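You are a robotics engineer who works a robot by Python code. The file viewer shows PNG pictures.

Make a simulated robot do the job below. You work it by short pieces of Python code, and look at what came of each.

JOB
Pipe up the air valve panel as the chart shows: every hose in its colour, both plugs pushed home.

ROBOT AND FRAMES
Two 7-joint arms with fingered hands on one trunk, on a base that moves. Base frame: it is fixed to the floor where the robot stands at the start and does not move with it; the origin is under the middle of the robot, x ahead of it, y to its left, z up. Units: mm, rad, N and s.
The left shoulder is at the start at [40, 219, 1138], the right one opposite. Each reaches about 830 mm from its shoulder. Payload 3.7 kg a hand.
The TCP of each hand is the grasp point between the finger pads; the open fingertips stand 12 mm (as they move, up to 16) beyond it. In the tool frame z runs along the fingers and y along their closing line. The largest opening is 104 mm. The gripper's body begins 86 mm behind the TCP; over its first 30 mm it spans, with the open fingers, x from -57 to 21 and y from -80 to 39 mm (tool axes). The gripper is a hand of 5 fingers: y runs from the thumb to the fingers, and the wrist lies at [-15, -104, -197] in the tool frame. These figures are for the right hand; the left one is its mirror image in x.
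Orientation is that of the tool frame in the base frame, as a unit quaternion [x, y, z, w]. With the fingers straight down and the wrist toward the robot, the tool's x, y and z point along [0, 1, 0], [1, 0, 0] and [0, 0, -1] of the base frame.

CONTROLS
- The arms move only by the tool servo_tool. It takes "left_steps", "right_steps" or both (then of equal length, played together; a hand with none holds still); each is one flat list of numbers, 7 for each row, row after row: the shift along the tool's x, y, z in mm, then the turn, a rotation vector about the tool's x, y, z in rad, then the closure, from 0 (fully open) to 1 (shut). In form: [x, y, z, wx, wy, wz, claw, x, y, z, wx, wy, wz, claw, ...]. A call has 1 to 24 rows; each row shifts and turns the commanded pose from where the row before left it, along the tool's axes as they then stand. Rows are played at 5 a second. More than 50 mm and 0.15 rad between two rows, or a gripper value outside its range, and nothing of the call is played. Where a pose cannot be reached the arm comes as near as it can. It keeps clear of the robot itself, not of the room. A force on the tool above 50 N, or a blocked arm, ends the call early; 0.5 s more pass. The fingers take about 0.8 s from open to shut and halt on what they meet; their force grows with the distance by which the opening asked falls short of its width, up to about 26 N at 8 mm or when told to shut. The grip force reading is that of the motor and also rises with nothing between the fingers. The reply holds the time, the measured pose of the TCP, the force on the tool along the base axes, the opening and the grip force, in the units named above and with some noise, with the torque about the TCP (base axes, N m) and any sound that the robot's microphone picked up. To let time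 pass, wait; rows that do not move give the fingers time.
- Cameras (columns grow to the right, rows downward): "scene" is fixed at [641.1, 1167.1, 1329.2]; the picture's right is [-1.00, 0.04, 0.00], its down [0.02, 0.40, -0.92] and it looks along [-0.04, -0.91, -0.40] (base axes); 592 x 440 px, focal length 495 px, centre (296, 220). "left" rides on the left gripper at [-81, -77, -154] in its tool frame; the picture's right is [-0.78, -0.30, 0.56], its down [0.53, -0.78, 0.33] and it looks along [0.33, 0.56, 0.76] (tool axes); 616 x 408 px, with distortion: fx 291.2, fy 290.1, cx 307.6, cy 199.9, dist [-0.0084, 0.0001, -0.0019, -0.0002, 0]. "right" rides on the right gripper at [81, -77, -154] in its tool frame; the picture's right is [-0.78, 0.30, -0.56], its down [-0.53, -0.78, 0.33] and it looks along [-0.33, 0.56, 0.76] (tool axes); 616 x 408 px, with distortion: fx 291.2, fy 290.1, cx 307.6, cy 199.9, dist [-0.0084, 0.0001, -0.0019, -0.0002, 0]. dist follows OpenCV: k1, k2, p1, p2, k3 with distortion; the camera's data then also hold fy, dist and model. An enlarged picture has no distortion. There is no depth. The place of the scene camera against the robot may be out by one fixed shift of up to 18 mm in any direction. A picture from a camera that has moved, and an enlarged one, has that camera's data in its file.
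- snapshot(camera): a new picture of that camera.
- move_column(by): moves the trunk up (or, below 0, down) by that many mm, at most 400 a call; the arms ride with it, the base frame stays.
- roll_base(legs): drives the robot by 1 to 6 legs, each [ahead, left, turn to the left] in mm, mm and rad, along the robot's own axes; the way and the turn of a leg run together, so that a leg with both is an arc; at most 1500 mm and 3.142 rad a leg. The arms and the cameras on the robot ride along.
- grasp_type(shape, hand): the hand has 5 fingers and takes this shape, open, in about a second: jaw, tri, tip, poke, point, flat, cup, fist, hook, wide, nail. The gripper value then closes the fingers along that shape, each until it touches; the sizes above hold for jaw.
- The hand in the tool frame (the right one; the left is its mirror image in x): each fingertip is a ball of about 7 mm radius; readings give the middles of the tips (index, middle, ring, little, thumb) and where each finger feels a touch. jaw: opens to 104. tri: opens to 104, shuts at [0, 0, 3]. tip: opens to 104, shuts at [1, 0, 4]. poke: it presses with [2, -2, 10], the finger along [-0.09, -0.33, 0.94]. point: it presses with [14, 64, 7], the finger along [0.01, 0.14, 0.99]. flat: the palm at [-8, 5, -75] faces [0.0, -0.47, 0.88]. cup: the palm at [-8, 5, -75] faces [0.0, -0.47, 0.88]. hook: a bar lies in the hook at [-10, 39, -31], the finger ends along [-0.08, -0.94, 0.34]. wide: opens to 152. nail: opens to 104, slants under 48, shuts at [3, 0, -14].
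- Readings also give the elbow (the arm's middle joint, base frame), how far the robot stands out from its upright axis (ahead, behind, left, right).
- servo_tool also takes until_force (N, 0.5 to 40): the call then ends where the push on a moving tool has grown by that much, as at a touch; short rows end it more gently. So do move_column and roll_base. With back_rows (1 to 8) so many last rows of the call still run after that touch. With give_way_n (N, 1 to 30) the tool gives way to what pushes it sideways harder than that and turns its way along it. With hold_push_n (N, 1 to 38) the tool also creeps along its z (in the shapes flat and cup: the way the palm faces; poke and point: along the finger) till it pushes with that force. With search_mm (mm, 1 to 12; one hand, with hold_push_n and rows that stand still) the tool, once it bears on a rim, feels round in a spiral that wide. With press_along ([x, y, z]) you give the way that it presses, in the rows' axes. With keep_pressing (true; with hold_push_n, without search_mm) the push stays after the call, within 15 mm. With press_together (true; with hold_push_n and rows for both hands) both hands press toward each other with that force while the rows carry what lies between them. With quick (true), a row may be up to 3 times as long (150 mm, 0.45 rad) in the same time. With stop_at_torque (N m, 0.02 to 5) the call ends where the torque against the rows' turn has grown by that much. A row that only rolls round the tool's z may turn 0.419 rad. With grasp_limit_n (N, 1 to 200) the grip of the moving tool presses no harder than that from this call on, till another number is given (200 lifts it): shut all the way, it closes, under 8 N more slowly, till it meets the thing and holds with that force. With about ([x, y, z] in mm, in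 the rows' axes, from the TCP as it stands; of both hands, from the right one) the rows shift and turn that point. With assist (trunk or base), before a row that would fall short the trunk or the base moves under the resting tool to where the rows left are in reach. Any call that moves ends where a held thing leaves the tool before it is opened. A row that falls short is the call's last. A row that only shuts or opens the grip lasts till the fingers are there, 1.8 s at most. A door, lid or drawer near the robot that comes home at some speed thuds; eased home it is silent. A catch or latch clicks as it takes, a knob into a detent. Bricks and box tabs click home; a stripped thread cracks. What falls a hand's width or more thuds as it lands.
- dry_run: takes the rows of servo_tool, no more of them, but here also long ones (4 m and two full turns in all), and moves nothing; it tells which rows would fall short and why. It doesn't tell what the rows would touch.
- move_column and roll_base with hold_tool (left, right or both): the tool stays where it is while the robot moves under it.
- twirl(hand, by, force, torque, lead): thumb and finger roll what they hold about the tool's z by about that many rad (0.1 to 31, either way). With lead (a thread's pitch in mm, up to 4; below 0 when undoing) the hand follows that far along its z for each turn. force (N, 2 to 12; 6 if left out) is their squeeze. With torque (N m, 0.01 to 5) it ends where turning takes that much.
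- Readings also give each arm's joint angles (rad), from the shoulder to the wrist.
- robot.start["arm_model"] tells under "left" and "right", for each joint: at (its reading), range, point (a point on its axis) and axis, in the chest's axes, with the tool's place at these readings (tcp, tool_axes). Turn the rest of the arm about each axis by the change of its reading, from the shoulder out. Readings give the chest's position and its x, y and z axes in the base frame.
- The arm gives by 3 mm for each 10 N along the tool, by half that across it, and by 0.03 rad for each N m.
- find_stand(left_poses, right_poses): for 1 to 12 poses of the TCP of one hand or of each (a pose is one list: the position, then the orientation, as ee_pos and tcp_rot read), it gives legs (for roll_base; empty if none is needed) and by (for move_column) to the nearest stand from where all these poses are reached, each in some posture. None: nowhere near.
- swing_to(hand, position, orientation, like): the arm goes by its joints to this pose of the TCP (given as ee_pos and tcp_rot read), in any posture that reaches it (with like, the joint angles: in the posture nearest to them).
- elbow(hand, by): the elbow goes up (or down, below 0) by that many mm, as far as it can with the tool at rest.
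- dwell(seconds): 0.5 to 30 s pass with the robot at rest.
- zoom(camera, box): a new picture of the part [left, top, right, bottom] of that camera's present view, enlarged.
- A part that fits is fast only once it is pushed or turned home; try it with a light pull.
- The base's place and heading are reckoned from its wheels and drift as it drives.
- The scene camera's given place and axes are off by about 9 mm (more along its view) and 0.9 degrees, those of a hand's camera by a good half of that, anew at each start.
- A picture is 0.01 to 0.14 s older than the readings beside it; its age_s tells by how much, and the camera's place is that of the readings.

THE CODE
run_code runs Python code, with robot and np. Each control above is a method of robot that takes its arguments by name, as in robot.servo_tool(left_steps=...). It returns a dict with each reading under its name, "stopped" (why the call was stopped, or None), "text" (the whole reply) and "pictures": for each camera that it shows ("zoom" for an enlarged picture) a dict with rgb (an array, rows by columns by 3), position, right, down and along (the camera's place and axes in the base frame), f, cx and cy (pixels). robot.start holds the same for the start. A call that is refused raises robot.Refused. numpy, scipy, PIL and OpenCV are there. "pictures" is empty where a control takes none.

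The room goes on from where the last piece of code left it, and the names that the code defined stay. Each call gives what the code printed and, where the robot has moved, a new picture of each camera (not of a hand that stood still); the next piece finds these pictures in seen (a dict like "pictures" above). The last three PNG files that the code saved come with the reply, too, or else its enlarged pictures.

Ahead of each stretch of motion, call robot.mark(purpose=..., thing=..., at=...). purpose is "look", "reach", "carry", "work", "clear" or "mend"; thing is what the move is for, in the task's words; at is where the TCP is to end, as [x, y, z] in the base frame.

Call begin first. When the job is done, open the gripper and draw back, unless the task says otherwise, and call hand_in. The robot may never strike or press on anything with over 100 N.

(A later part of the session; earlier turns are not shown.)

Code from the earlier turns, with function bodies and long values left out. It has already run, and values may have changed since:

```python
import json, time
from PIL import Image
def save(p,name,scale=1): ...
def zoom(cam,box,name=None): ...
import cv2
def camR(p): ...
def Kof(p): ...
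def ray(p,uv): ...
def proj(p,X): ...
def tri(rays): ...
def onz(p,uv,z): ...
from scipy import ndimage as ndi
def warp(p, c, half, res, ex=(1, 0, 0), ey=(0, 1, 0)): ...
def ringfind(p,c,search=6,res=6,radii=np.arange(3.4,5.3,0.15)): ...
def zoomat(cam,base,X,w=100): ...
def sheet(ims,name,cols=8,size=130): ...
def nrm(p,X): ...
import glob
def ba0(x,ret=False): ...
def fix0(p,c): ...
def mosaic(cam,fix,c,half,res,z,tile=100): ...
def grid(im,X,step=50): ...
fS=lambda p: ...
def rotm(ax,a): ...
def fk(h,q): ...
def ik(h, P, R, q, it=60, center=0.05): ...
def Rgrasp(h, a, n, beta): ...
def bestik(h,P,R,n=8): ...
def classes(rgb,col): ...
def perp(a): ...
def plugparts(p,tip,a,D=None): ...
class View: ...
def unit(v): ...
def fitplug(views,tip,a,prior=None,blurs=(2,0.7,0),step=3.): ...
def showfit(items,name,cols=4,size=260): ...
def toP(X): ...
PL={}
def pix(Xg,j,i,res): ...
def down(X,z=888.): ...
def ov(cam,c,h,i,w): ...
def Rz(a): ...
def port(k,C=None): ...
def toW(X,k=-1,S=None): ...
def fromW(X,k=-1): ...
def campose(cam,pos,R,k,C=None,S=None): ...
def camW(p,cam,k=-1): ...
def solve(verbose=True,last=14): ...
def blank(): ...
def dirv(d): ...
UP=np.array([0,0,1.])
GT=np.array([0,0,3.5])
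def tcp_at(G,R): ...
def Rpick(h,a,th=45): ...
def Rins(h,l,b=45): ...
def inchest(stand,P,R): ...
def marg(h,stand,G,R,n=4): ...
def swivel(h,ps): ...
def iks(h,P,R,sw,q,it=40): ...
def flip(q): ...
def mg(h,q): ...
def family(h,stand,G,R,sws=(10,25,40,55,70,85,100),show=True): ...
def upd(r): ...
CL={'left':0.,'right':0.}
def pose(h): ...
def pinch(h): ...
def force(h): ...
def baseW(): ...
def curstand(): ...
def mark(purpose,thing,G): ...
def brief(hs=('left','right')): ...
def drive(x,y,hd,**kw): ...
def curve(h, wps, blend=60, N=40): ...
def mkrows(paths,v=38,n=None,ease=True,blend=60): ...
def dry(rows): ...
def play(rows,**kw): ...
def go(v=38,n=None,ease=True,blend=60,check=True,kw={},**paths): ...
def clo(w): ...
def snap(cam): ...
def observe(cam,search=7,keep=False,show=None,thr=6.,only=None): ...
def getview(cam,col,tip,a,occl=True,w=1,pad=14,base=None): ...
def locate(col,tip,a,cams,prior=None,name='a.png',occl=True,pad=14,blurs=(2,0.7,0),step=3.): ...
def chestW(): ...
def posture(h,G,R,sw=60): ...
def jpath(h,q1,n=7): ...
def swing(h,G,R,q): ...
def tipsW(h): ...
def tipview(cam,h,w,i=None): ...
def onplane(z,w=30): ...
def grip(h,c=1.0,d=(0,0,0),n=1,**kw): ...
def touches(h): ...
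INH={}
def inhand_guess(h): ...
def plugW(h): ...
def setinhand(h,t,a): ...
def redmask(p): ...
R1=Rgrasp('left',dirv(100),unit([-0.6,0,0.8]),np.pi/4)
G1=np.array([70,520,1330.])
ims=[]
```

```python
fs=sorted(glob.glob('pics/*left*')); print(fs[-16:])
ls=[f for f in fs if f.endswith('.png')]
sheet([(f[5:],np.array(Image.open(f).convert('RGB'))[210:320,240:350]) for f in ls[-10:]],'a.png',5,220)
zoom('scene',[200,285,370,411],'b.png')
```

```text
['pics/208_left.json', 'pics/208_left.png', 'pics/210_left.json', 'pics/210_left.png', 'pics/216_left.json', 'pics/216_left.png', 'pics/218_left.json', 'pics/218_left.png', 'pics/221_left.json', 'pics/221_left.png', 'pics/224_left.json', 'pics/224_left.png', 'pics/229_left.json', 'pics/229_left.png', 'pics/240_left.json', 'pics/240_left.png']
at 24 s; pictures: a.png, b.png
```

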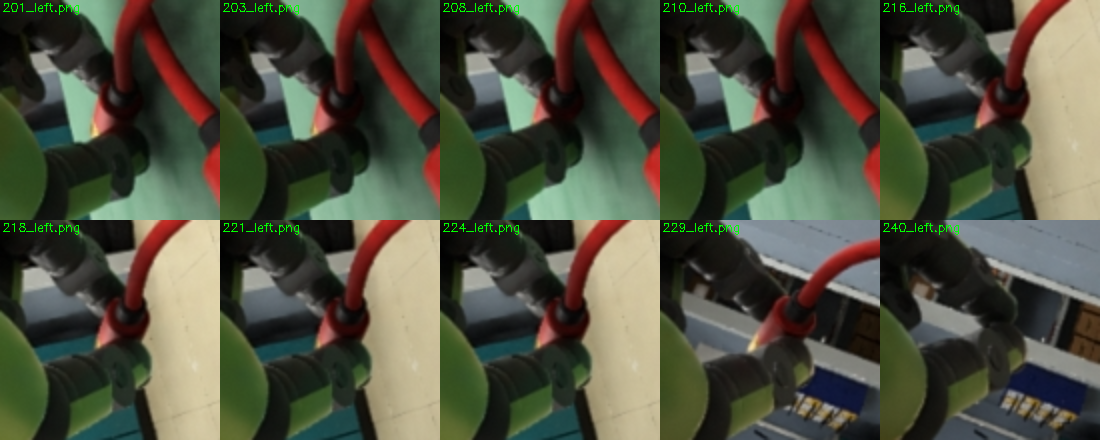

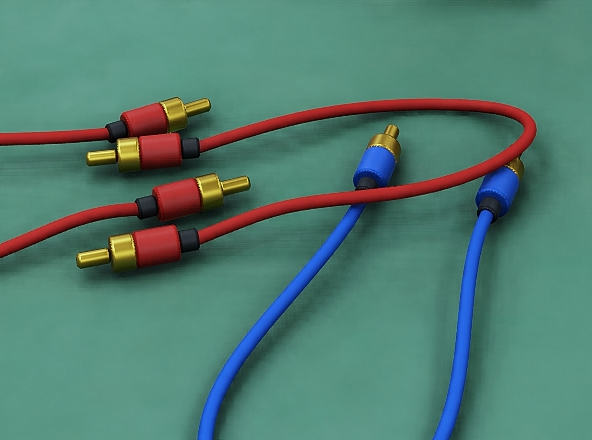

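```python
fW=lambda p:camW(p,'scene')
ZT=880.; ZA=887.
def topview(c,half,res=2,z=None,name='a.png',tile=120):
    m,X=mosaic('scene',fW,c,half,res,z or ZA,tile); Image.fromarray(grid(m,X)).save(name); return X
XL=topview((120,510),(220,170),2)
```

```text
at 24 s; pictures: a.png
```

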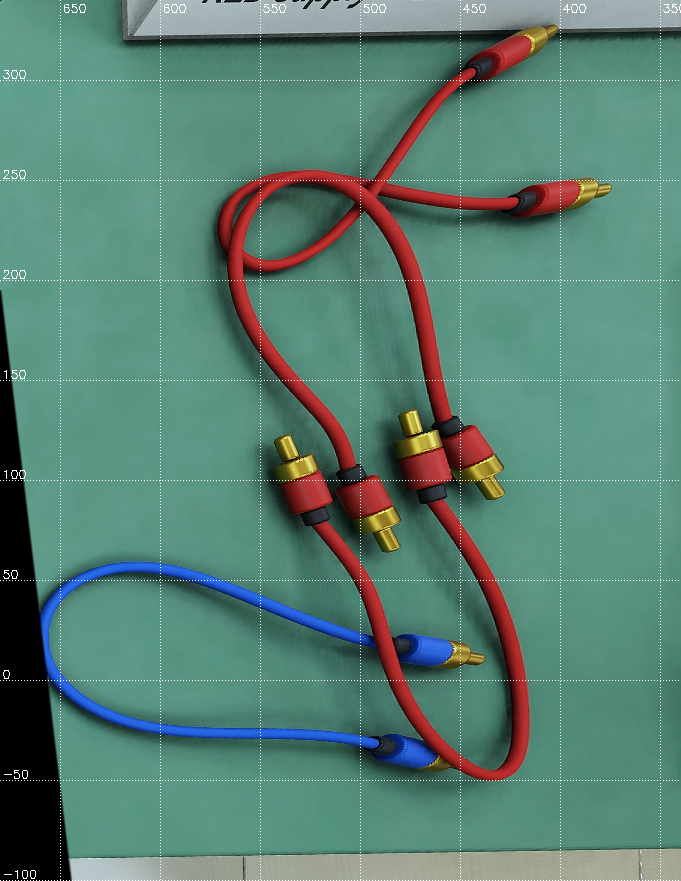

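```python
def best(h,stand,G,R,sws=(35,50,65,80,95)):
    o=[x for x in family(h,stand,G,R,sws,False) if x[1]]
    if not o: return -1,0
    x=max(o,key=lambda x:x[3]); return round(x[3],2),x[0]
t,a=locate('red',[121,538,ZA],dirv(23),['scene'],onplane(ZA)); G=t-a*27; tB,aB=t,a
for stand in [(-487,40,0,53),(-487,140,0,53),(-470,180,0,53),(-487,100,15,53),(-470,140,10,53)]:
    print(stand,best('left',stand,G,Rpick('left',a*[1,1,0],0)),best('left',stand,port('CP')+[0,0,19],Rins('left',110,25)),best('right',stand,port('M2')+[0,0,19],Rins('right',270,25)),best('left',stand,port('M2')+[0,0,19],Rins('left',90,25)),best('right',stand,port('CP')+[0,0,19],Rins('right',260,25)))
stand=(-487,0,0,53)
for l in range(150,391,30):
    print(l%360,[best('right',stand,np.array([x,y,951.]),Rins('right',l,25))[0] for x in (0,170) for y in (-200,-50,100,250)],'pick',[best('right',stand,np.array([x,y,887.]),Rpick('right',dirv(l),0))[0] for x in (50,170) for y in (-400,-200,0)])
```

```text
tip [122.4 538.8 886.6] a [ 0.93  0.37 -0.01] G [ 93.6 527.3 887.1] az 22 scores [423]
(-487, 40, 0, 53) (-1, 0) (0.5, 80) (0.86, 80) (0.85, 65) (0.49, 65)
(-487, 140, 0, 53) (0.57, 95) (0.54, 95) (0.8, 65) (0.67, 80) (0.4, 95)
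(-470, 180, 0, 53) (0.76, 80) (0.42, 80) (0.72, 95) (0.57, 80) (0.32, 95)
(-487, 100, 15, 53) (-1, 0) (0.39, 80) (0.58, 95) (0.42, 80) (0.21, 80)
(-470, 140, 10, 53) (0.1, 35) (0.36, 80) (0.56, 95) (0.45, 80) (0.19, 80)
150 [-0.13, -0.15, -1, -1, 0.22, -1, -1, -1] pick [0.13, 0.02, -1, -1, -1, -1]
180 [-0.03, -0.1, -0.06, -1, 0.33, 0.24, -1, -1] pick [0.28, 0.12, 0.1, -1, -1, -1]
210 [0.33, 0.16, 0.15, -0.36, 0.65, 0.54, -0.01, -1] pick [0.54, 0.29, 0.22, 0.74, 0.52, -1]
240 [0.31, 0.42, 0.47, -0.0, 0.95, 0.77, 0.33, -1] pick [0.82, 0.57, 0.43, 0.94, 0.79, 0.28]
270 [0.48, 0.48, 0.69, 0.21, 1.13, 0.85, 0.45, -1] pick [0.89, 0.69, 0.69, 0.94, 0.97, 0.49]
300 [0.79, 0.71, 0.76, 0.29, 0.62, 0.72, 0.28, -1] pick [1.08, 0.79, 0.82, 0.54, 0.99, 0.57]
330 [0.74, 0.94, 0.65, 0.15, -1, -1, -1, -1] pick [0.8, 1.02, 0.84, -1, 0.61, 0.46]
0 [0.44, 0.53, 0.35, -1, -1, -1, -1, -1] pick [0.47, 0.74, 0.73, -1, -1, -1]
30 [0.08, 0.16, -1, -1, -1, -1, -1, -1] pick [-1, 0.48, 0.5, -1, -1, -1]
at 24 s; pictures: a.png
```

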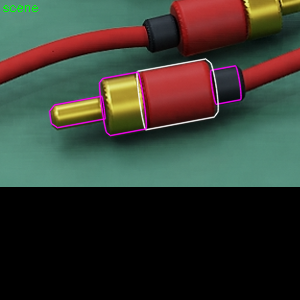

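```python
mark('mend','red hose',G+[0,0,60])
upd(robot.grasp_type(shape='tri',hand='left')); CL['left']=0.; print(touches('left'))
upd(robot.grasp_type(shape='tri',hand='right')); CL['right']=0.
drive(-470,170,0)
observe('right',12,True); solve(False); print(baseW())
Rg=Rpick('left',aB*[1,1,0],0)
rows=mkrows(dict(left=[(G+[0,0,55],Rg,clo(28))])); print(len(rows['left']),dry(rows))
```

```text
['left_fingertips: [[-8.0, 55.4, 4.6], [9.7, 57.3, 3.8], [24.7, -6.4, -54.3], [36.0, -8.4, -62.0], [0.2, -57.5, 1.7]]']
base [-468.69  168.04   -0.2 ]
right ports 16 offset [ 0.95 -1.14] spread [0.64 0.38]
[-470.54  166.83   -0.05]
18 every row is in reach
at 40 s; pictures: scene, right, left, z.png
```

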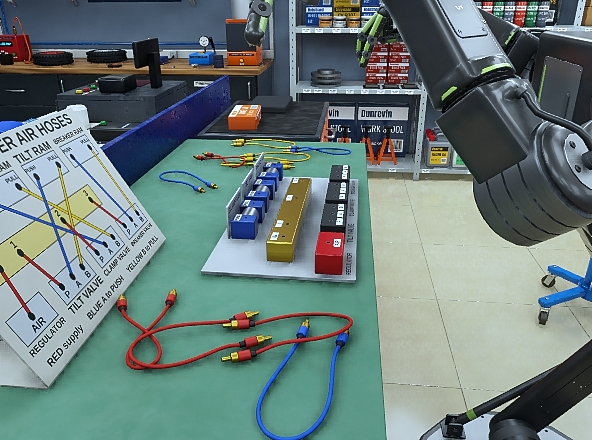

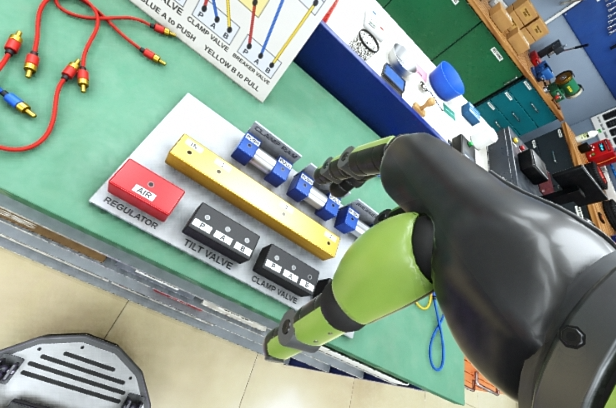

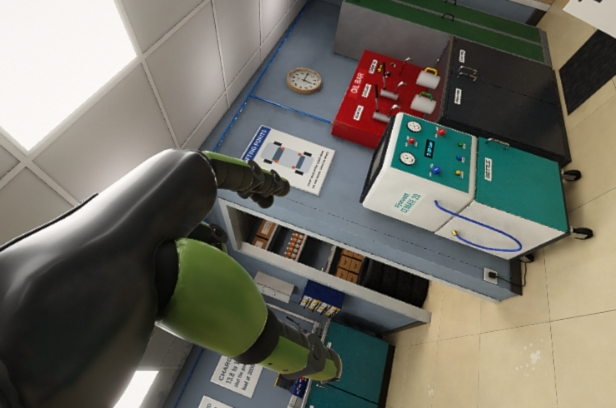

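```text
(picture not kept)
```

```python
t,a=locate('red',tB,aB,['scene'],onplane(ZA)); G=t-a*27; Rg=Rpick('left',a*[1,1,0],0)
mark('mend','red hose',G+[0,0,40])
go(left=[(G+[0,0,130],Rg,clo(40)),(G+[0,0,40],Rg,clo(27))])
print(touches('left'))
t1,a1=locate('red',t,a,['scene','left'],occl=True)
for v in locate.vs: 
    tt,aa,s=fitplug([v],t1,a1,onplane(ZA),blurs=(0.7,0),step=1.5); print(tt,aa,s)
```

```text
tip [123.3 538.9 886.6] a [ 0.93  0.38 -0.01] G [ 94.6 527.2 887. ] az 22 scores [422]
left joints allow a turn about the tool's z of: [0.524, -3.665]
left G [ 99.3 527.2 927.7] F [ 0.7  0.3 -0.7] w 25.4 gf 0.1 elb [-212.  582. 1070.] q [ 0.98  0.7  -0.44  0.97  1.4  -1.61 -1.2 ]
['left_fingertips: [[-8.3, 19.5, 4.2], [9.2, 20.9, 3.2], [24.8, -6.7, -56.1], [36.0, -8.4, -62.0], [-0.2, -17.5, 1.7]]']
tip [123.4 537.6 885.7] a [ 0.93  0.36 -0.03] G [ 94.5 526.5 886.5] az 21 scores [430, 349]
[123.22 538.76 886.65] [ 0.93  0.38 -0.01] 428.97282147513533
[122.68 538.17 886.47] [ 0.93  0.37 -0.02] 351.4252276955024
at 47 s; pictures: scene, left, a.png
```

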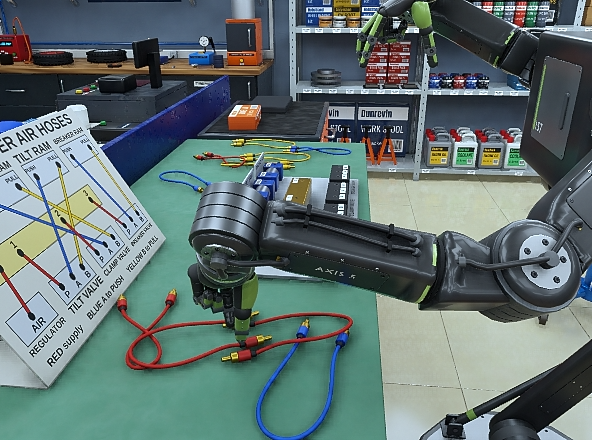

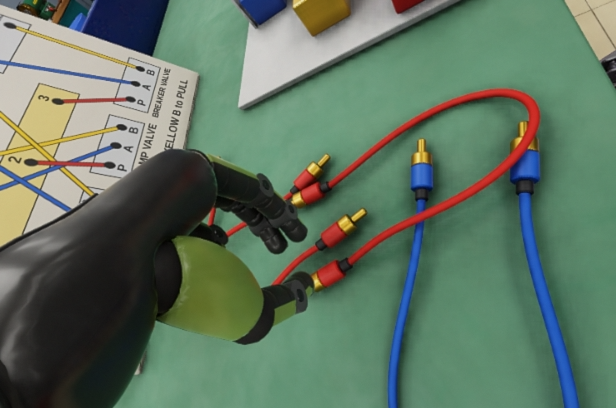

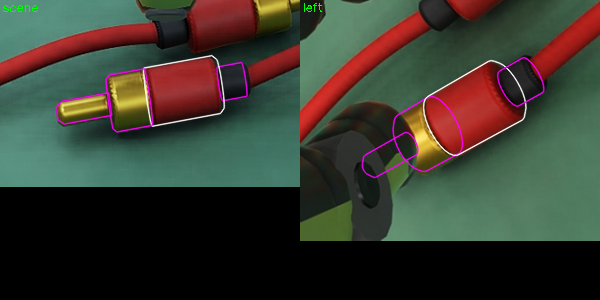

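```python
a1=unit(a1*[1,1,0]); G=np.array([123,538.3,887])-a1*26.5; Rg=Rpick('left',a1,0); G=G-Rg[:,1]*2
mark('mend','red hose',G)
go(left=[(G+[0,0,17],Rg,clo(22))],n=3,ease=False)
r=go(left=[(G+[0,0,-2],Rg,clo(22))],n=6,ease=False,kw=dict(until_force=4),check=False); print(touches('left'))
sheet([('S',tipview('scene','left',90)),('L',tipview('left','left',160))],'a.png',2,350)
```

```text
left joints allow a turn about the tool's z of: [0.524, -2.618]
left G [ 96.9 529.6 903.8] F [-0.8  0.3 -0.3] w 22.7 gf 0.0 elb [-216.  583. 1060.] q [ 0.95  0.7  -0.44  0.95  1.39 -1.58 -1.25]
STOPPED: stopped in row 6 (left hand): the force on the tool changed by as much as was asked; the commanded pose now lies on the row's line, as far along as the tool got
left joints allow a turn about the tool's z of: [0.349, -3.665] | stopped in row 6 (left hand): the force on the tool changed by as much as was asked; the commanded pose now lies on the row's line, as far along as the tool got
left G [ 95.2 531.2 889.2] F [-0.5  1.   1.1] w 22.2 gf 0.0 elb [-216.  580. 1058.] q [ 0.94  0.68 -0.44  0.9   1.39 -1.57 -1.29]
['left_fingertips: [[-9.0, 18.2, 3.2], [8.8, 18.4, 4.5], [25.5, -7.0, -56.1], [37.4, -8.6, -61.7], [0.1, -19.6, 2.8]]', 'left_touch: [-, -, -, -, [-3.5, -22.5, 11.9]]']
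at 50 s; pictures: scene, left, a.png
```

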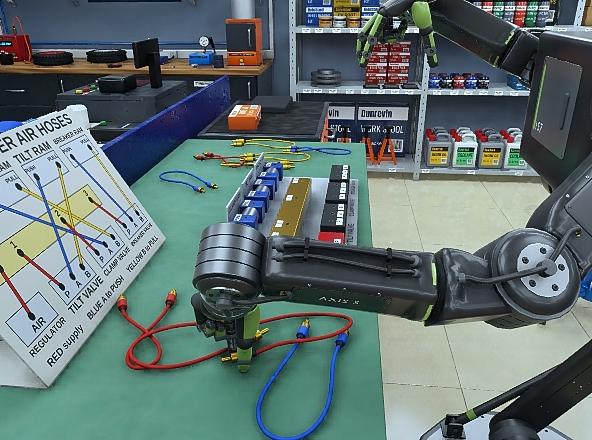

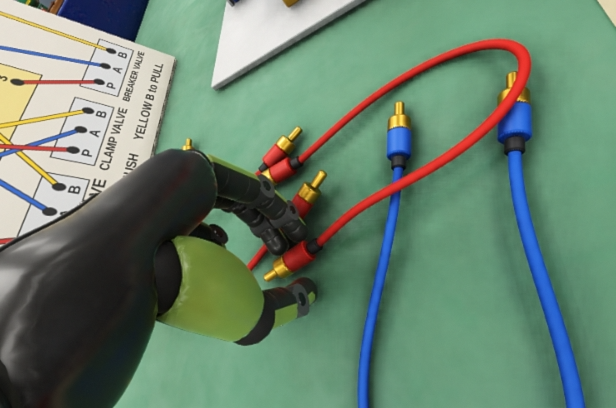

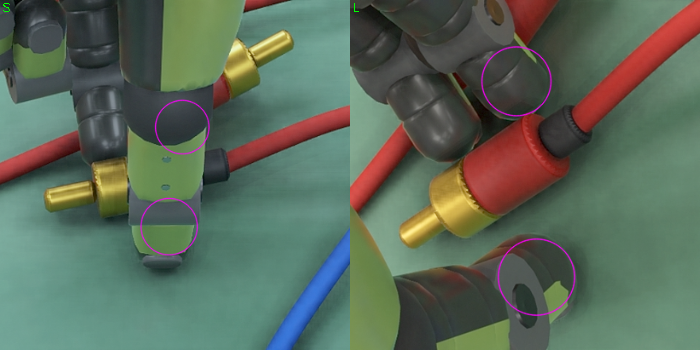

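```python
R=pose('left')[1]; d=R.T@(a1*3.5)
rows=np.array([[d[0],d[1],0,0,0,0,clo(22)],[0,0,0,0,0,0,1],[0,0,0,0,0,0,1],[0,0,0,0,0,0,1]],float)
r=play({'left':rows},grasp_limit_n=8,hold_push_n=4); brief(['left']); print(touches('left'))
sheet([('S',tipview('scene','left',90)),('L',tipview('left','left',160))],'a.png',2,350)
```

```text
left joints allow a turn about the tool's z of: [0.349, -2.793]
left G [ 99.2 533.  889.1] F [-1.3 -0.5  3.7] w 3.9 gf 8.3 elb [-212.  578. 1062.] q [ 0.96  0.67 -0.44  0.87  1.38 -1.57 -1.3 ]
['left_fingertips: [[-9.2, 9.8, 3.9], [9.2, 10.2, 3.7], [25.0, -7.4, -62.6], [36.7, -7.5, -68.1], [0.0, -13.3, 3.5]]', 'left_touch: [[-9.0, 6.2, 4.8], [9.2, 6.0, 5.1], -, -, [-0.9, -9.9, 6.1]]']
at 52 s; pictures: scene, left, a.png
```

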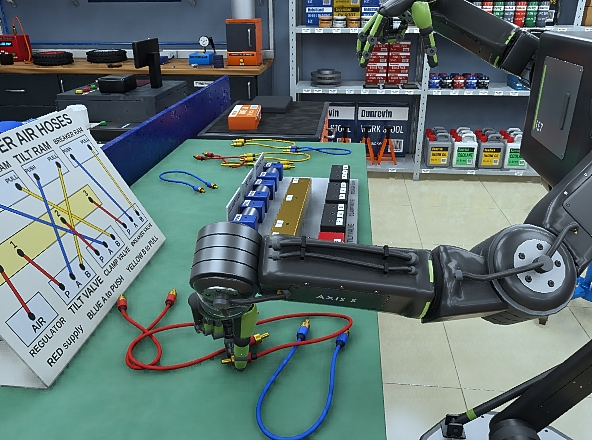

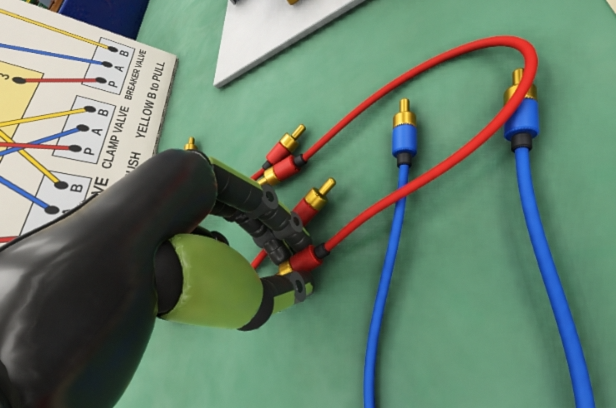

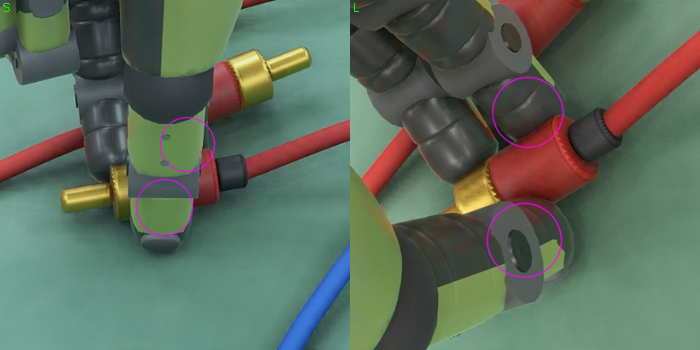

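```python
G=pinch('left'); mark('mend','red hose',G+[0,-15,120])
go(left=[(G+[0,0,40],None,None),(G+[-10,-15,120],None,None)],v=22); print(touches('left'))
INH['left']=(GT+[26.5,-1.5,1.5],np.array([1.,0,0]))
t,a=plugW('left'); t,a=locate('red',t,a,['scene','left']); setinhand('left',t,a)
```

```text
left joints allow a turn about the tool's z of: [0.698, -3.84]
left G [  89.2  519.2 1008.1] F [0.8 0.9 0.5] w 4.0 gf 7.6 elb [-205.  591. 1096.] q [ 1.09  0.72 -0.41  1.07  1.41 -1.76 -1.06]
['left_fingertips: [[-9.2, 9.8, 3.9], [9.9, 11.0, 3.6], [24.7, -4.1, -66.1], [37.3, -6.2, -71.2], [0.0, -13.3, 3.5]]', 'left_touch: [[-9.7, 5.4, 5.3], [9.5, 5.4, 5.5], -, -, [0.3, -8.5, 4.8]]']
tip [ 110.7  529.6 1006.8] a [0.93 0.38 0.05] G [  82.   517.9 1005.3] az 22 scores [112, 321]
left in hand: tip [23.8 -1.9  4.7] a [ 1.   -0.01 -0.05] beta 93.0 s 23.7 axis off [ 0.1 -1.5  2.4]
at 54 s; pictures: scene, left, a.png
```

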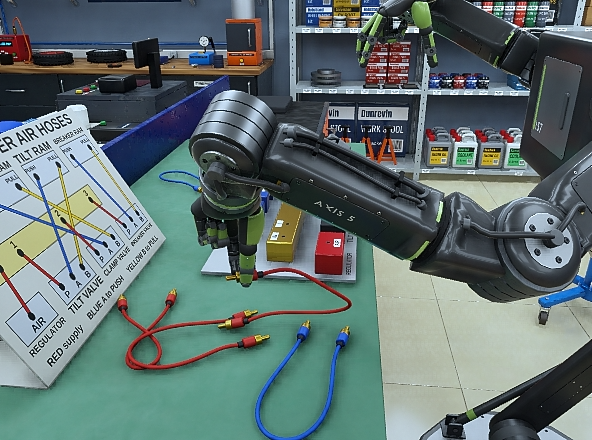

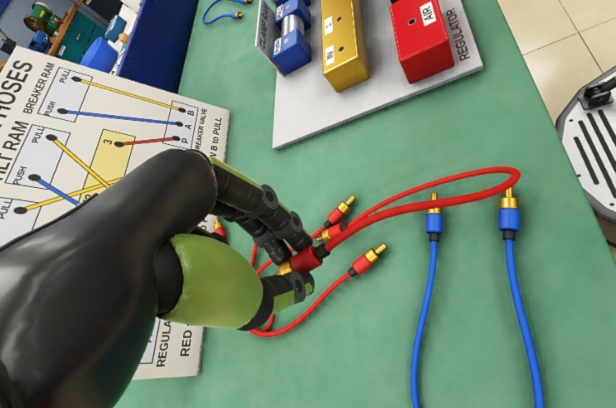

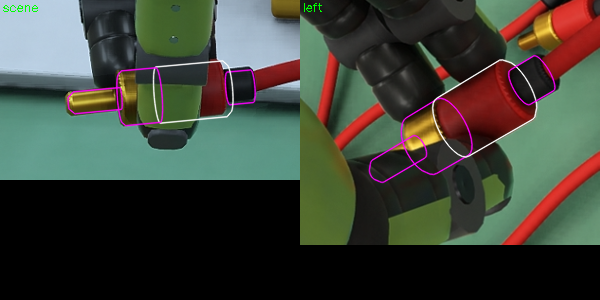

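```python
Gr=np.array([40,200,1060.]); Rr=Rins('right',265,25); q2,ok=posture('right',Gr,Rr,70); print(q2,ok); jpath('right',q2,6)
R1=Rgrasp('left',dirv(80),unit([-0.7,0,0.7]),np.pi/2); G1=np.array([70,410,1375.]); print(posture('left',G1,R1))
print(dry(mkrows(dict(left=[(np.array([90,490,1200.]),Rpick('left',dirv(45),0),None),(G1,R1,None)]),v=24)))
blank()
```

```text
[ 1.36  0.4  -1.18  1.88  0.85 -1.47  1.57] True
   tcp [-111.  135. 1224.] wrist [-215.  120. 1422.] elbow [-157. -152. 1327.]
   tcp [-218.  271. 1236.] wrist [-178.  119. 1395.] elbow [-143. -153. 1291.]
   tcp [-215.  330. 1363.] wrist [-144.  118. 1363.] elbow [-133. -154. 1253.]
   tcp [ -64.  321. 1397.] wrist [-115.  116. 1325.] elbow [-128. -156. 1214.]
   tcp [  62.  275. 1258.] wrist [ -91.  114. 1282.] elbow [-128. -157. 1175.]
   tcp [  40.  199. 1063.] wrist [ -73.  111. 1236.] elbow [-134. -158. 1137.]
(array([ 1.77,  0.99, -0.89,  1.89,  1.02, -1.24,  0.69]), np.True_)
every row is in reach
at 54 s; pictures: scene, z.png
```

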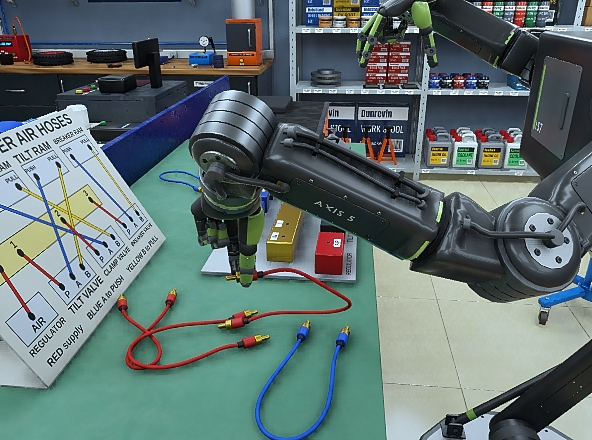

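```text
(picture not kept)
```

```python
mark('reach','red hose, second plug',Gr)
swing('right',Gr,Rr,q2)
mark('carry','red hose',G1)
go(left=[(np.array([90,490,1200.]),Rpick('left',dirv(45),0),None),(G1,R1,None)],v=24,check=False); print(touches('left'))
def film(cam,box,n=6,dt=0.15,name='a.png',size=200):
    ims=[]
    for i in range(n):
        p=robot.zoom(camera=cam,box=box)['pictures']['zoom']; ims.append((str(i),p['rgb'])); time.sleep(dt)
    sheet(ims,name,min(n,6),size)
film('scene',[190,100,370,280])
```

```text
right G [  40.6  200.9 1059.7] F [ 0.3 -0.2  0.4] w 101.7 gf 0.1 elb [-136. -156. 1129.] q [ 1.32  0.39 -1.13  1.89  0.83 -1.5   1.55]
STOPPED: stopped in row 24 (left hand): the held thing left the tool; the commanded pose is now the measured one
left joints allow a turn about the tool's z of: [3.142, -2.618] | heard: thud, thud | stopped in row 24 (left hand): the held thing left the tool; the commanded pose is now the measured one
left G [  70.1  405.5 1373.1] F [ 0.  -0.8 -1. ] w 2.4 gf 7.6 elb [-192.  597. 1194.] q [ 1.52  0.75 -0.46  1.88  0.87 -1.5   0.51]
['left_fingertips: [[-8.0, 6.6, 3.3], [8.8, 5.1, 2.0], [24.7, -4.1, -66.1], [37.3, -6.2, -71.2], [-0.3, -2.4, 1.3]]']
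at 67 s; pictures: scene, right, left, a.png
```

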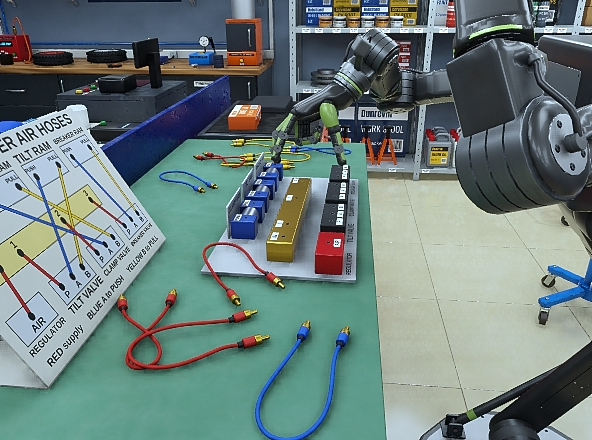

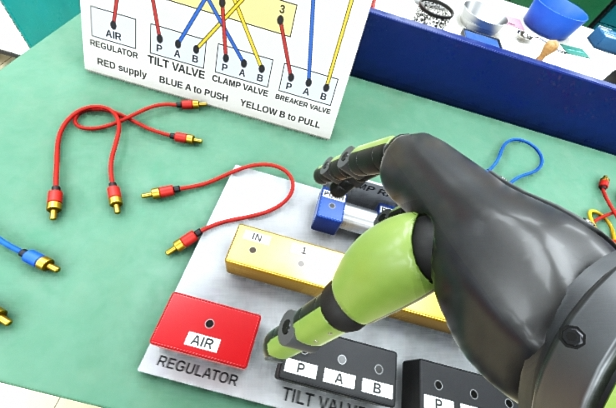

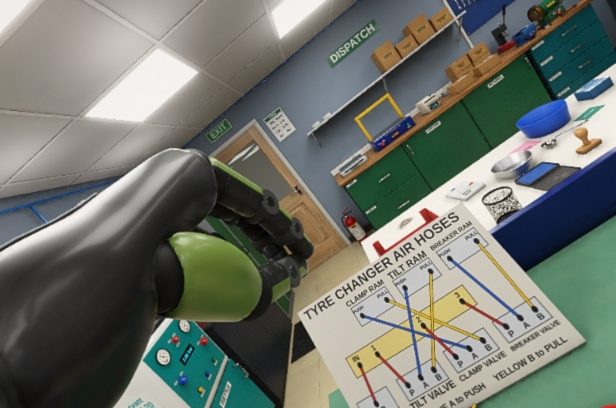

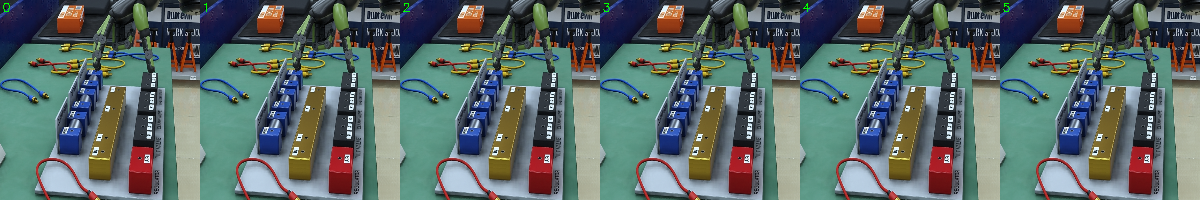

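```python
pR=camW(snap('right'),'right'); pS=camW(snap('scene'),'scene')
for n,(us,ur,us2,ur2) in dict(a=((239,304),(143,196),(229,290),(178,188)),b=((283,287),(168,252),(268,275),(200,231))).items():
    t=tri([ray(pS,us),ray(pR,ur)]);b=tri([ray(pS,us2),ray(pR,ur2)]); print(n,t,b)
    t,a=locate('red',t[0],t[0]-b[0],['scene','right'],name=n+'.png'); PL['red2'+n].update(tW=t,aW=a)
stand=curstand(); t,a=PL['red2a']['tW'],PL['red2a']['aW']; print(best('left',stand,t-a*26,Rpick('left',a*[1,1,0],0)))
for n in (170,200,230,270):
    for roll in (60,75,90):
        aa=unit(-dirv(n)*np.cos(np.radians(roll))+UP*np.sin(np.radians(roll)))
        print(n,roll,best('left',stand,np.array([90,430,1350.]),Rgrasp('left',aa,dirv(n)+UP*0.01,np.pi/2)),end=' | ')
    print()
```

```text
a (array([129.61, 407.61, 887.3 ]), [0.06378200342558604, 0.06378200342552326]) (array([154.39, 372.4 , 889.36]), [0.026677555016136424, 0.026677555016094257])
tip [128.8 409.8 886.9] a [-0.56  0.82 -0.01] G [146.3 384.2 887.3] az 124 scores [292, 540]
b (array([ 69.2 , 345.23, 884.49]), [0.03420943130904527, 0.03420943130902971]) (array([100.92, 319.53, 891.54]), [2.1076501004740313, 2.1076501004739416])
tip [ 66.7 346.4 884. ] a [-0.77  0.6  -0.2 ] G [ 90.6 327.7 890.2] az 142 scores [317, 554]
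(0.68, 95)
170 60 (0.74, 65) | 170 75 (0.92, 50) | 170 90 (0.77, 35) | 
200 60 (0.77, 65) | 200 75 (0.62, 80) | 200 90 (0.47, 80) | 
230 60 (0.62, 95) | 230 75 (0.58, 95) | 230 90 (0.5, 95) | 
270 60 (0.02, 95) | 270 75 (0.03, 35) | 270 90 (0.18, 35) |
at 68 s; pictures: a.png, b.png
```

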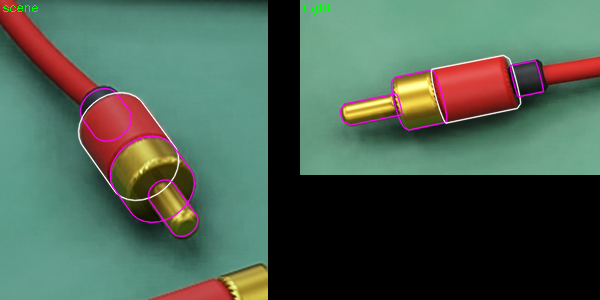

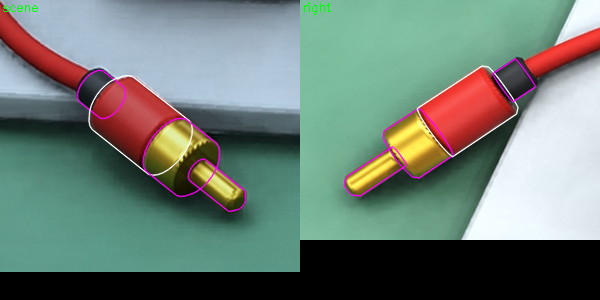

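```python
t,a=PL['red2a']['tW'],unit(PL['red2a']['aW']*[1,1,0]); G=t-a*24; Rg=Rpick('left',a,0)
mark('mend','red hose',G+[0,0,30])
upd(robot.grasp_type(shape='nail',hand='left')); CL['left']=0.; INH.pop('left',None); print(touches('left'))
go(left=[(G+[0,20,160],Rg,clo(40)),(G+[0,0,30],Rg,clo(25))]); print(touches('left'))
sheet([('S',tipview('scene','left',110)),('R',tipview('right','left',130)),('L',tipview('left','left',160))],'a.png',3,400)
```

```text
['left_fingertips: [[-0.7, 57.6, 3.3], [9.7, -3.5, -46.0], [25.2, -5.8, -59.1], [36.1, -8.4, -62.5], [-0.4, -55.4, 3.0]]']
left joints allow a turn about the tool's z of: [2.269, -1.222]
left G [144.1 391.5 918.8] F [-0.3  1.4  0.8] w 26.0 gf 0.0 elb [-176.  518. 1043.] q [ 1.01  0.47 -0.88  1.46  0.38 -1.67  1.19]
['left_fingertips: [[-2.6, 19.5, -14.6], [8.9, -3.1, -48.0], [24.3, -7.2, -55.5], [35.9, -7.4, -62.0], [-2.1, -21.1, -15.2]]']
at 72 s; pictures: scene, left, a.png
```

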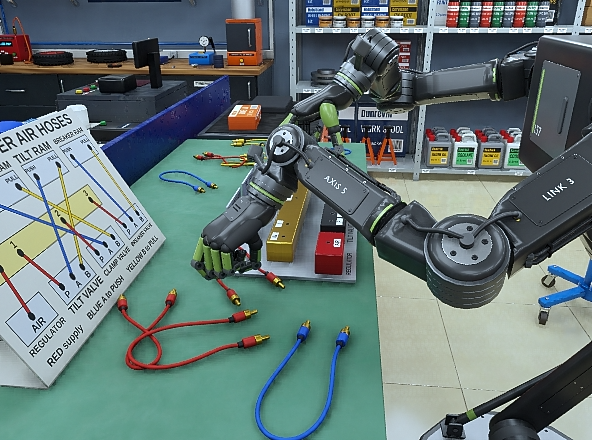

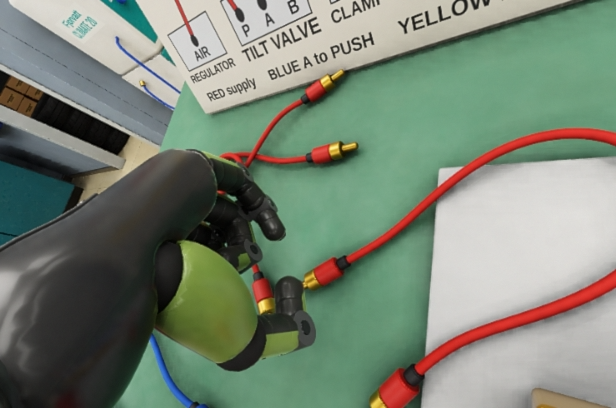

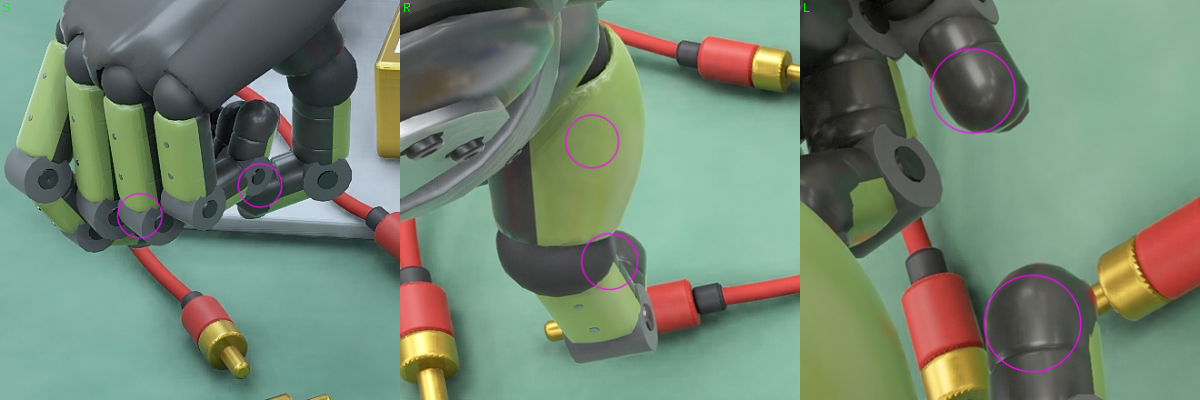

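```python
t1,a1=locate('red',t,a,['scene','left']); a1=unit(a1*[1,1,0]); Rg=Rpick('left',a1,0)
Gn=t1-a1*27; Gn[2]=889.; GN=np.array([-2.4,-0.8,-15]); G=Gn-Rg@GN+Rg@GT; print(G)
mark('mend','red hose',G)
go(left=[(G+[0,0,12],Rg,clo(25))],n=4)
r=go(left=[(G+[0,0,-5],Rg,clo(25))],n=5,ease=False,kw=dict(until_force=3),check=False); print(touches('left'))
r=play({'left':np.array([[0,0,0,0,0,0,1]]*3,float)},grasp_limit_n=6,hold_push_n=3); brief(['left']); print(touches('left'))
sheet([('S',tipview('scene','left',110)),('L',tipview('left','left',160))],'b.png',3,400)
```

```text
tip [128.8 409.2 886.3] a [-0.56  0.83 -0.01] G [146.1 383.4 886.6] az 124 scores [277, 423]
[143.21 389.21 870.5 ]
left joints allow a turn about the tool's z of: [2.094, -1.222]
left G [142.8 388.  879.9] F [ 0.9 -0.5 -0.5] w 25.2 gf 0.0 elb [-187.  517. 1031.] q [ 0.96  0.47 -0.92  1.43  0.36 -1.59  1.22]
STOPPED: stopped in row 5 (left hand): the force on the tool changed by as much as was asked; the commanded pose now lies on the row's line, as far along as the tool got
left joints allow a turn about the tool's z of: [2.094, -1.222] | stopped in row 5 (left hand): the force on the tool changed by as much as was asked; the commanded pose now lies on the row's line, as far along as the tool got
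left G [143.3 390.9 869.2] F [-0.4 -0.2  1.9] w 25.2 gf 0.0 elb [-186.  514. 1023.] q [ 0.95  0.47 -0.92  1.41  0.35 -1.56  1.23]
['left_fingertips: [[-2.1, 19.2, -13.7], [9.3, -3.6, -47.5], [24.3, -7.2, -55.5], [35.9, -7.4, -62.0], [-2.3, -19.3, -14.9]]', 'left_touch: [[-5.3, 14.0, -6.3], -, -, -, -]']
left joints allow a turn about the tool's z of: [2.094, -1.222]
left G [142.9 391.3 868.8] F [-0.3  0.2  2.7] w 9.7 gf 6.2 elb [-186.  514. 1023.] q [ 0.95  0.47 -0.92  1.41  0.34 -1.56  1.23]
['left_fingertips: [[-3.2, 11.2, -14.3], [8.9, -3.7, -55.7], [24.3, -7.5, -63.3], [36.7, -8.3, -69.2], [-2.4, -13.2, -14.9]]', 'left_touch: [[-5.2, 8.3, -12.4], -, -, -, [-2.1, -8.2, -15.6]]']
at 78 s; pictures: scene, left, a.png, b.png
```

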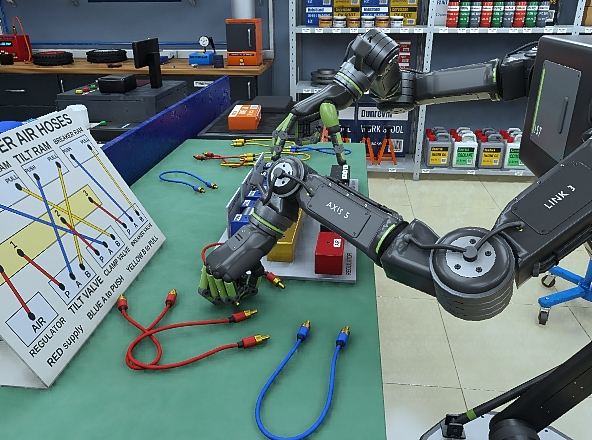

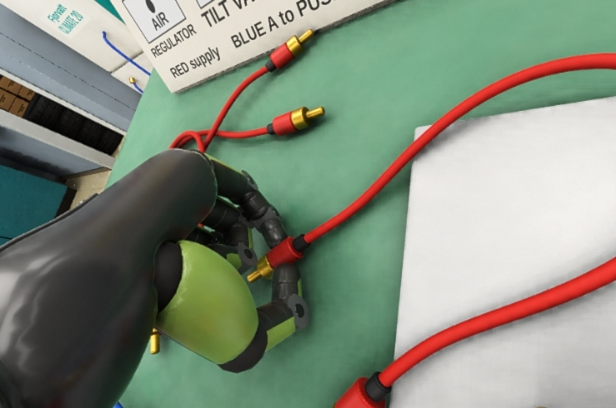

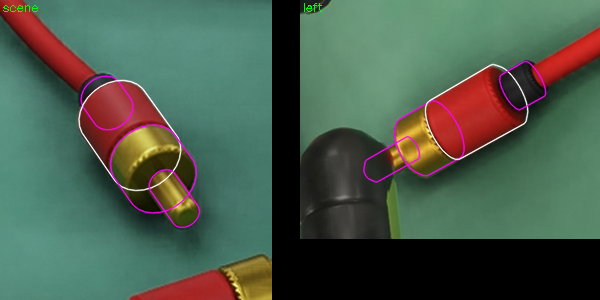

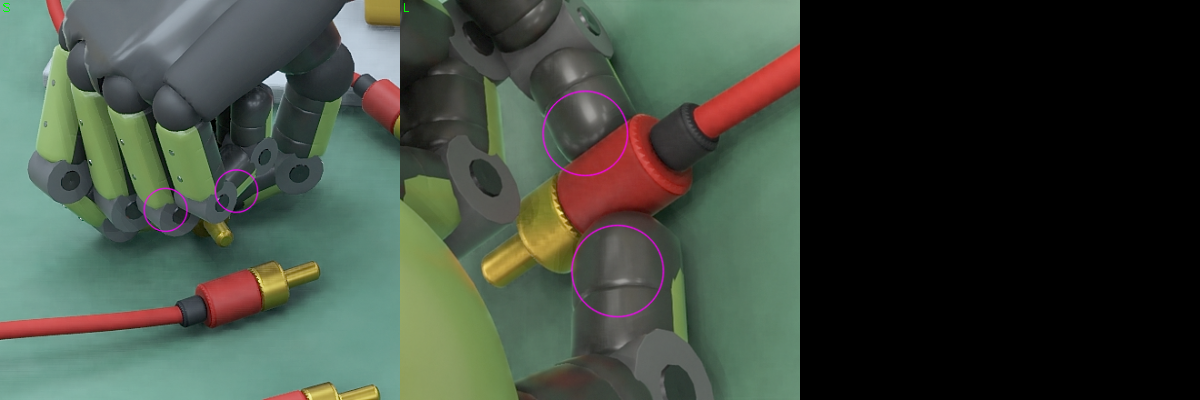

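```python
def Rup(h,n,roll):
    aa=unit(-dirv(n)*np.cos(np.radians(roll))+UP*np.sin(np.radians(roll))); return Rgrasp(h,aa,dirv(n)*np.sin(np.radians(roll))+UP*np.cos(np.radians(roll)),np.pi/2)
G=pinch('left'); W1=[(G+[0,0,35],None,None),(np.array([110,430,1080.]),Rup('left',265,35),None),(np.array([70,410,1260.]),Rup('left',225,70),None)]
print(dry(mkrows(dict(left=W1+[(np.array([50,390,1375.]),Rup('left',215,80),None)]),v=30)))
mark('mend','red hose',[70,410,1260])
go(left=W1,v=26,kw=dict(grasp_limit_n=12),check=False); print(touches('left'))
sheet([('S',tipview('scene','left',110)),('L',tipview('left','left',160))],'b.png',2,350)
```

```text
every row is in reach
left joints allow a turn about the tool's z of: [3.491, -3.142]
left G [  71.1  408.5 1256.6] F [-0.4 -0.3 -0.2] w 7.5 gf 12.1 elb [-200.  606. 1207.] q [ 1.62  0.81 -1.04  2.12  0.62 -1.64 -0.24]
['left_fingertips: [[-3.5, 9.7, -13.8], [8.8, -3.2, -58.3], [24.9, -5.0, -65.6], [36.7, -5.8, -69.7], [-3.3, -12.3, -14.5]]', 'left_touch: [[-3.7, 5.7, -14.1], -, -, -, [-4.3, -7.8, -15.4]]']
at 85 s; pictures: scene, left, b.png
```

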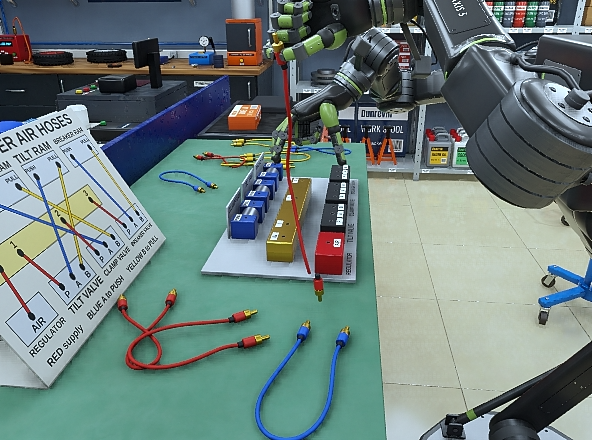

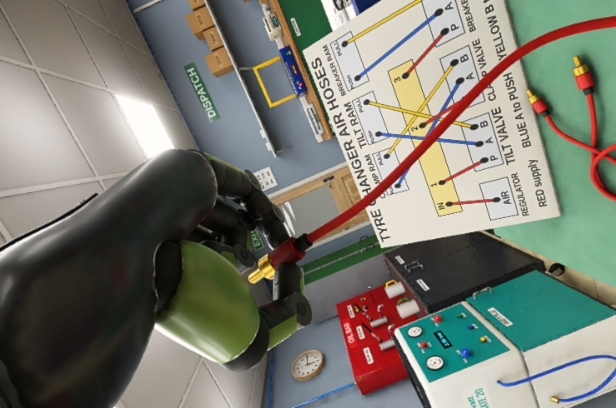

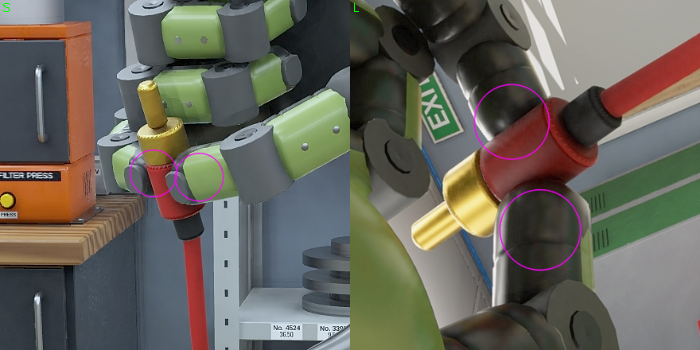

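```python
save(snap('right'),'b.png'); save(snap('scene'),'c.png'); film('scene',[280,240,380,314],6)
```

```text
at 90 s; pictures: b.png, c.png, a.png
```

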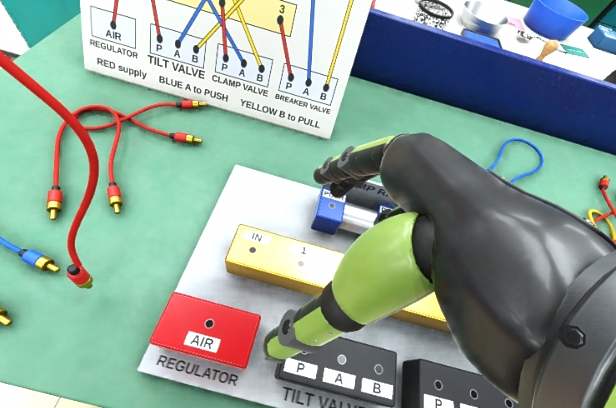

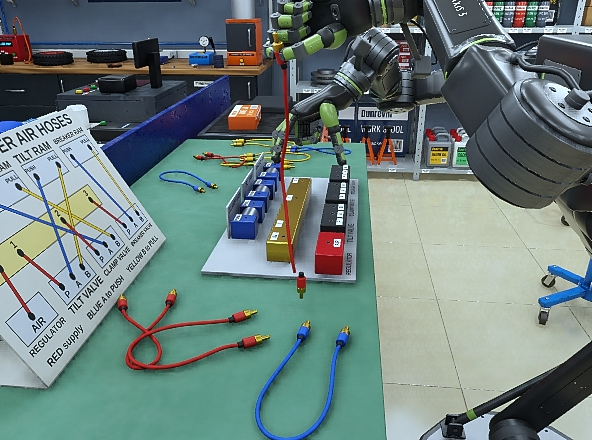

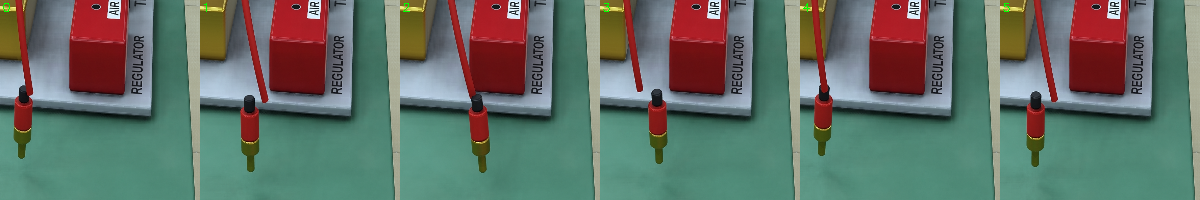

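```python
def track(cam,box,n,dt=0.0):
    out=[];t0=time.time()
    for i in range(n):
        r=robot.snapshot(camera=cam); p=r['pictures'][cam]; l,t,rr,b=box; g,c,d,li=classes(p['rgb'][t:b,l:rr],'red'); yy,xx=np.mgrid[t:b,l:rr]; w=g**2
        out.append((time.time()-t0,(xx*w).sum()/w.sum(),(yy*w).sum()/w.sum())); time.sleep(dt)
    print(r['text'],r.get('taken')); return np.array(out)
o=track('scene',[270,278,335,312],30); print(o.T); blank()
```

```text
taken 
[[  6.1    6.98   7.81   8.61   9.39  10.17  11.02  11.84  12.64  13.42  14.38  15.11  15.85  18.22  19.24  20.08  20.82  21.53  22.26  23.17  24.47  25.3
   26.53  27.27  28.17  28.91  29.66  30.36  31.02  32.26]
 [297.87 303.36 306.28 308.59 310.22 309.57 308.8  306.99 304.36 303.66 303.08 303.07 303.9  304.49 305.27 306.49 306.96 307.02 306.54 305.38 304.61 304.04
  303.17 303.35 304.29 304.99 305.96 306.25 306.57 306.28]
 [292.57 293.65 293.49 294.15 293.61 293.68 293.21 293.38 292.29 292.59 292.72 292.95 292.85 293.21 293.53 293.28 293.39 293.33 293.   292.97 292.33 293.08
  292.55 292.49 292.63 293.08 293.32 293.21 293.42 293.19]]
at 95 s; pictures: z.png
```

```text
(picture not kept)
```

```python
pR=camW(snap('right'),'right'); pS=camW(snap('scene'),'scene')
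def blob(p,uv,col='red',r=25):
    l,t=int(max(uv[0]-r,0)),int(max(uv[1]-r,0)); g,c,d,li=classes(p['rgb'][t:t+2*r,l:l+2*r],col); yy,xx=np.mgrid[t:t+g.shape[0],l:l+g.shape[1]]; w=g**2
    return np.array([(xx*w).sum()/w.sum(),(yy*w).sum()/w.sum()])
X,e=tri([ray(pS,blob(pS,(305,293),r=15)),ray(pR,blob(pR,(85,285)))]); print(X,e)
t,a=locate('red',X-[0,0,15],[0,0,-1],['scene','right']); tA,aA=t,a
for l in (250,270,290): print(l,best('right',curstand(),t-a*32,Rgrasp('right',a,dirv(l),np.radians(25))))
```

```text
[ 27.38 393.95 906.84] [0.5701489618666811, 0.5701489618667221]
tip [ 27.3 397.4 891.7] a [-0.02  0.04 -1.  ] G [ 27.8 396.2 922.7] az 114 scores [260, 380]
250 (0.17, 80)
270 (0.29, 80)
290 (0.36, 80)
at 96 s; pictures: a.png
```

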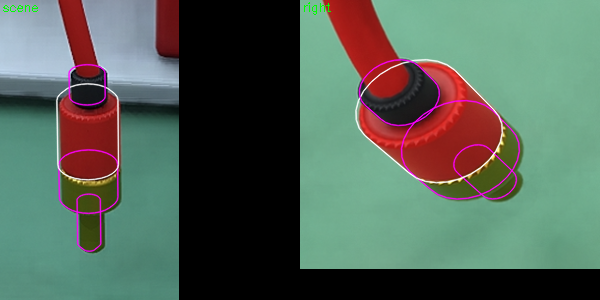

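```python
def classes(rgb,col):
    im=ndi.gaussian_filter(np.asarray(rgb).astype(np.float32),(0.7,0.7,0))/255
    hsv=cv2.cvtColor(im,cv2.COLOR_RGB2HSV); h,s,v=hsv[...,0],hsv[...,1],hsv[...,2]
    sg=lambda x,w:1/(1+np.exp(-np.clip(x/w,-30,30)))
    gold=sg(h-28,2)*np.maximum(sg(68-h,3)*sg(s-0.42,0.05),sg(84-h,2)*sg(s-0.70,0.03))*sg(v-0.11,0.02)
    if col=='red': c=np.maximum(sg(20-h,2),sg(h-335,3))*sg(s-0.42,0.05)*sg(v-0.10,0.02)
    elif col=='blue': c=sg(h-200,3)*sg(250-h,3)*sg(s-0.5,0.04)*sg(v-0.17,0.02)
    else: c=gold
    dark=np.clip(sg(0.40-v,0.04)*sg(0.48-s,0.05)*(1-(sg(h-120,8)*sg(180-h,8)*sg(s-0.26,0.04))),0,1)
    lime=sg(h-68,3)*sg(105-h,4)*sg(s-0.35,0.05)*(1-gold)
    return gold,c,dark,lime
Rr=Rins('right',278,25); GA=tA-aA*31
mark('reach','red hose, second plug',GA)
go(right=[(GA+dirv(278)*70+[0,0,50],Rr,clo(50)),(GA+dirv(278)*35+[0,0,3],Rr,clo(46))],v=30,kw=dict(grasp_limit_n=200)); print(touches('right'))
t,a=locate('red',tA,aA,['scene','right']); print(touches('left'))
```

```text
right joints allow a turn about the tool's z of: [1.222, -0.873]
right G [ 34.  362.4 925.3] F [-0.4 -0.7 -0.3] w 44.4 gf 0.1 elb [-139.  -32. 1060.] q [ 1.16  0.   -1.34  1.45  0.61 -1.16  1.45]
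['right_fingertips: [[8.7, 29.7, 4.0], [-9.0, 29.5, 4.3], [-25.1, -7.6, -55.2], [-36.8, -8.2, -62.2], [0.2, -29.0, 2.7]]']
tip [ 27.1 398.2 892.4] a [-0.02  0.03 -1.  ] G [ 27.6 397.4 923.3] az 123 scores [359, 206]
['left_fingertips: [[-3.5, 9.7, -13.8], [8.8, -3.2, -58.3], [24.9, -5.0, -65.6], [36.7, -5.8, -69.7], [-2.4, -12.3, -15.5]]', 'left_touch: [[-4.0, 6.0, -14.2], -, -, -, [-2.0, -8.2, -15.3]]']
at 99 s; pictures: scene, right, a.png
```

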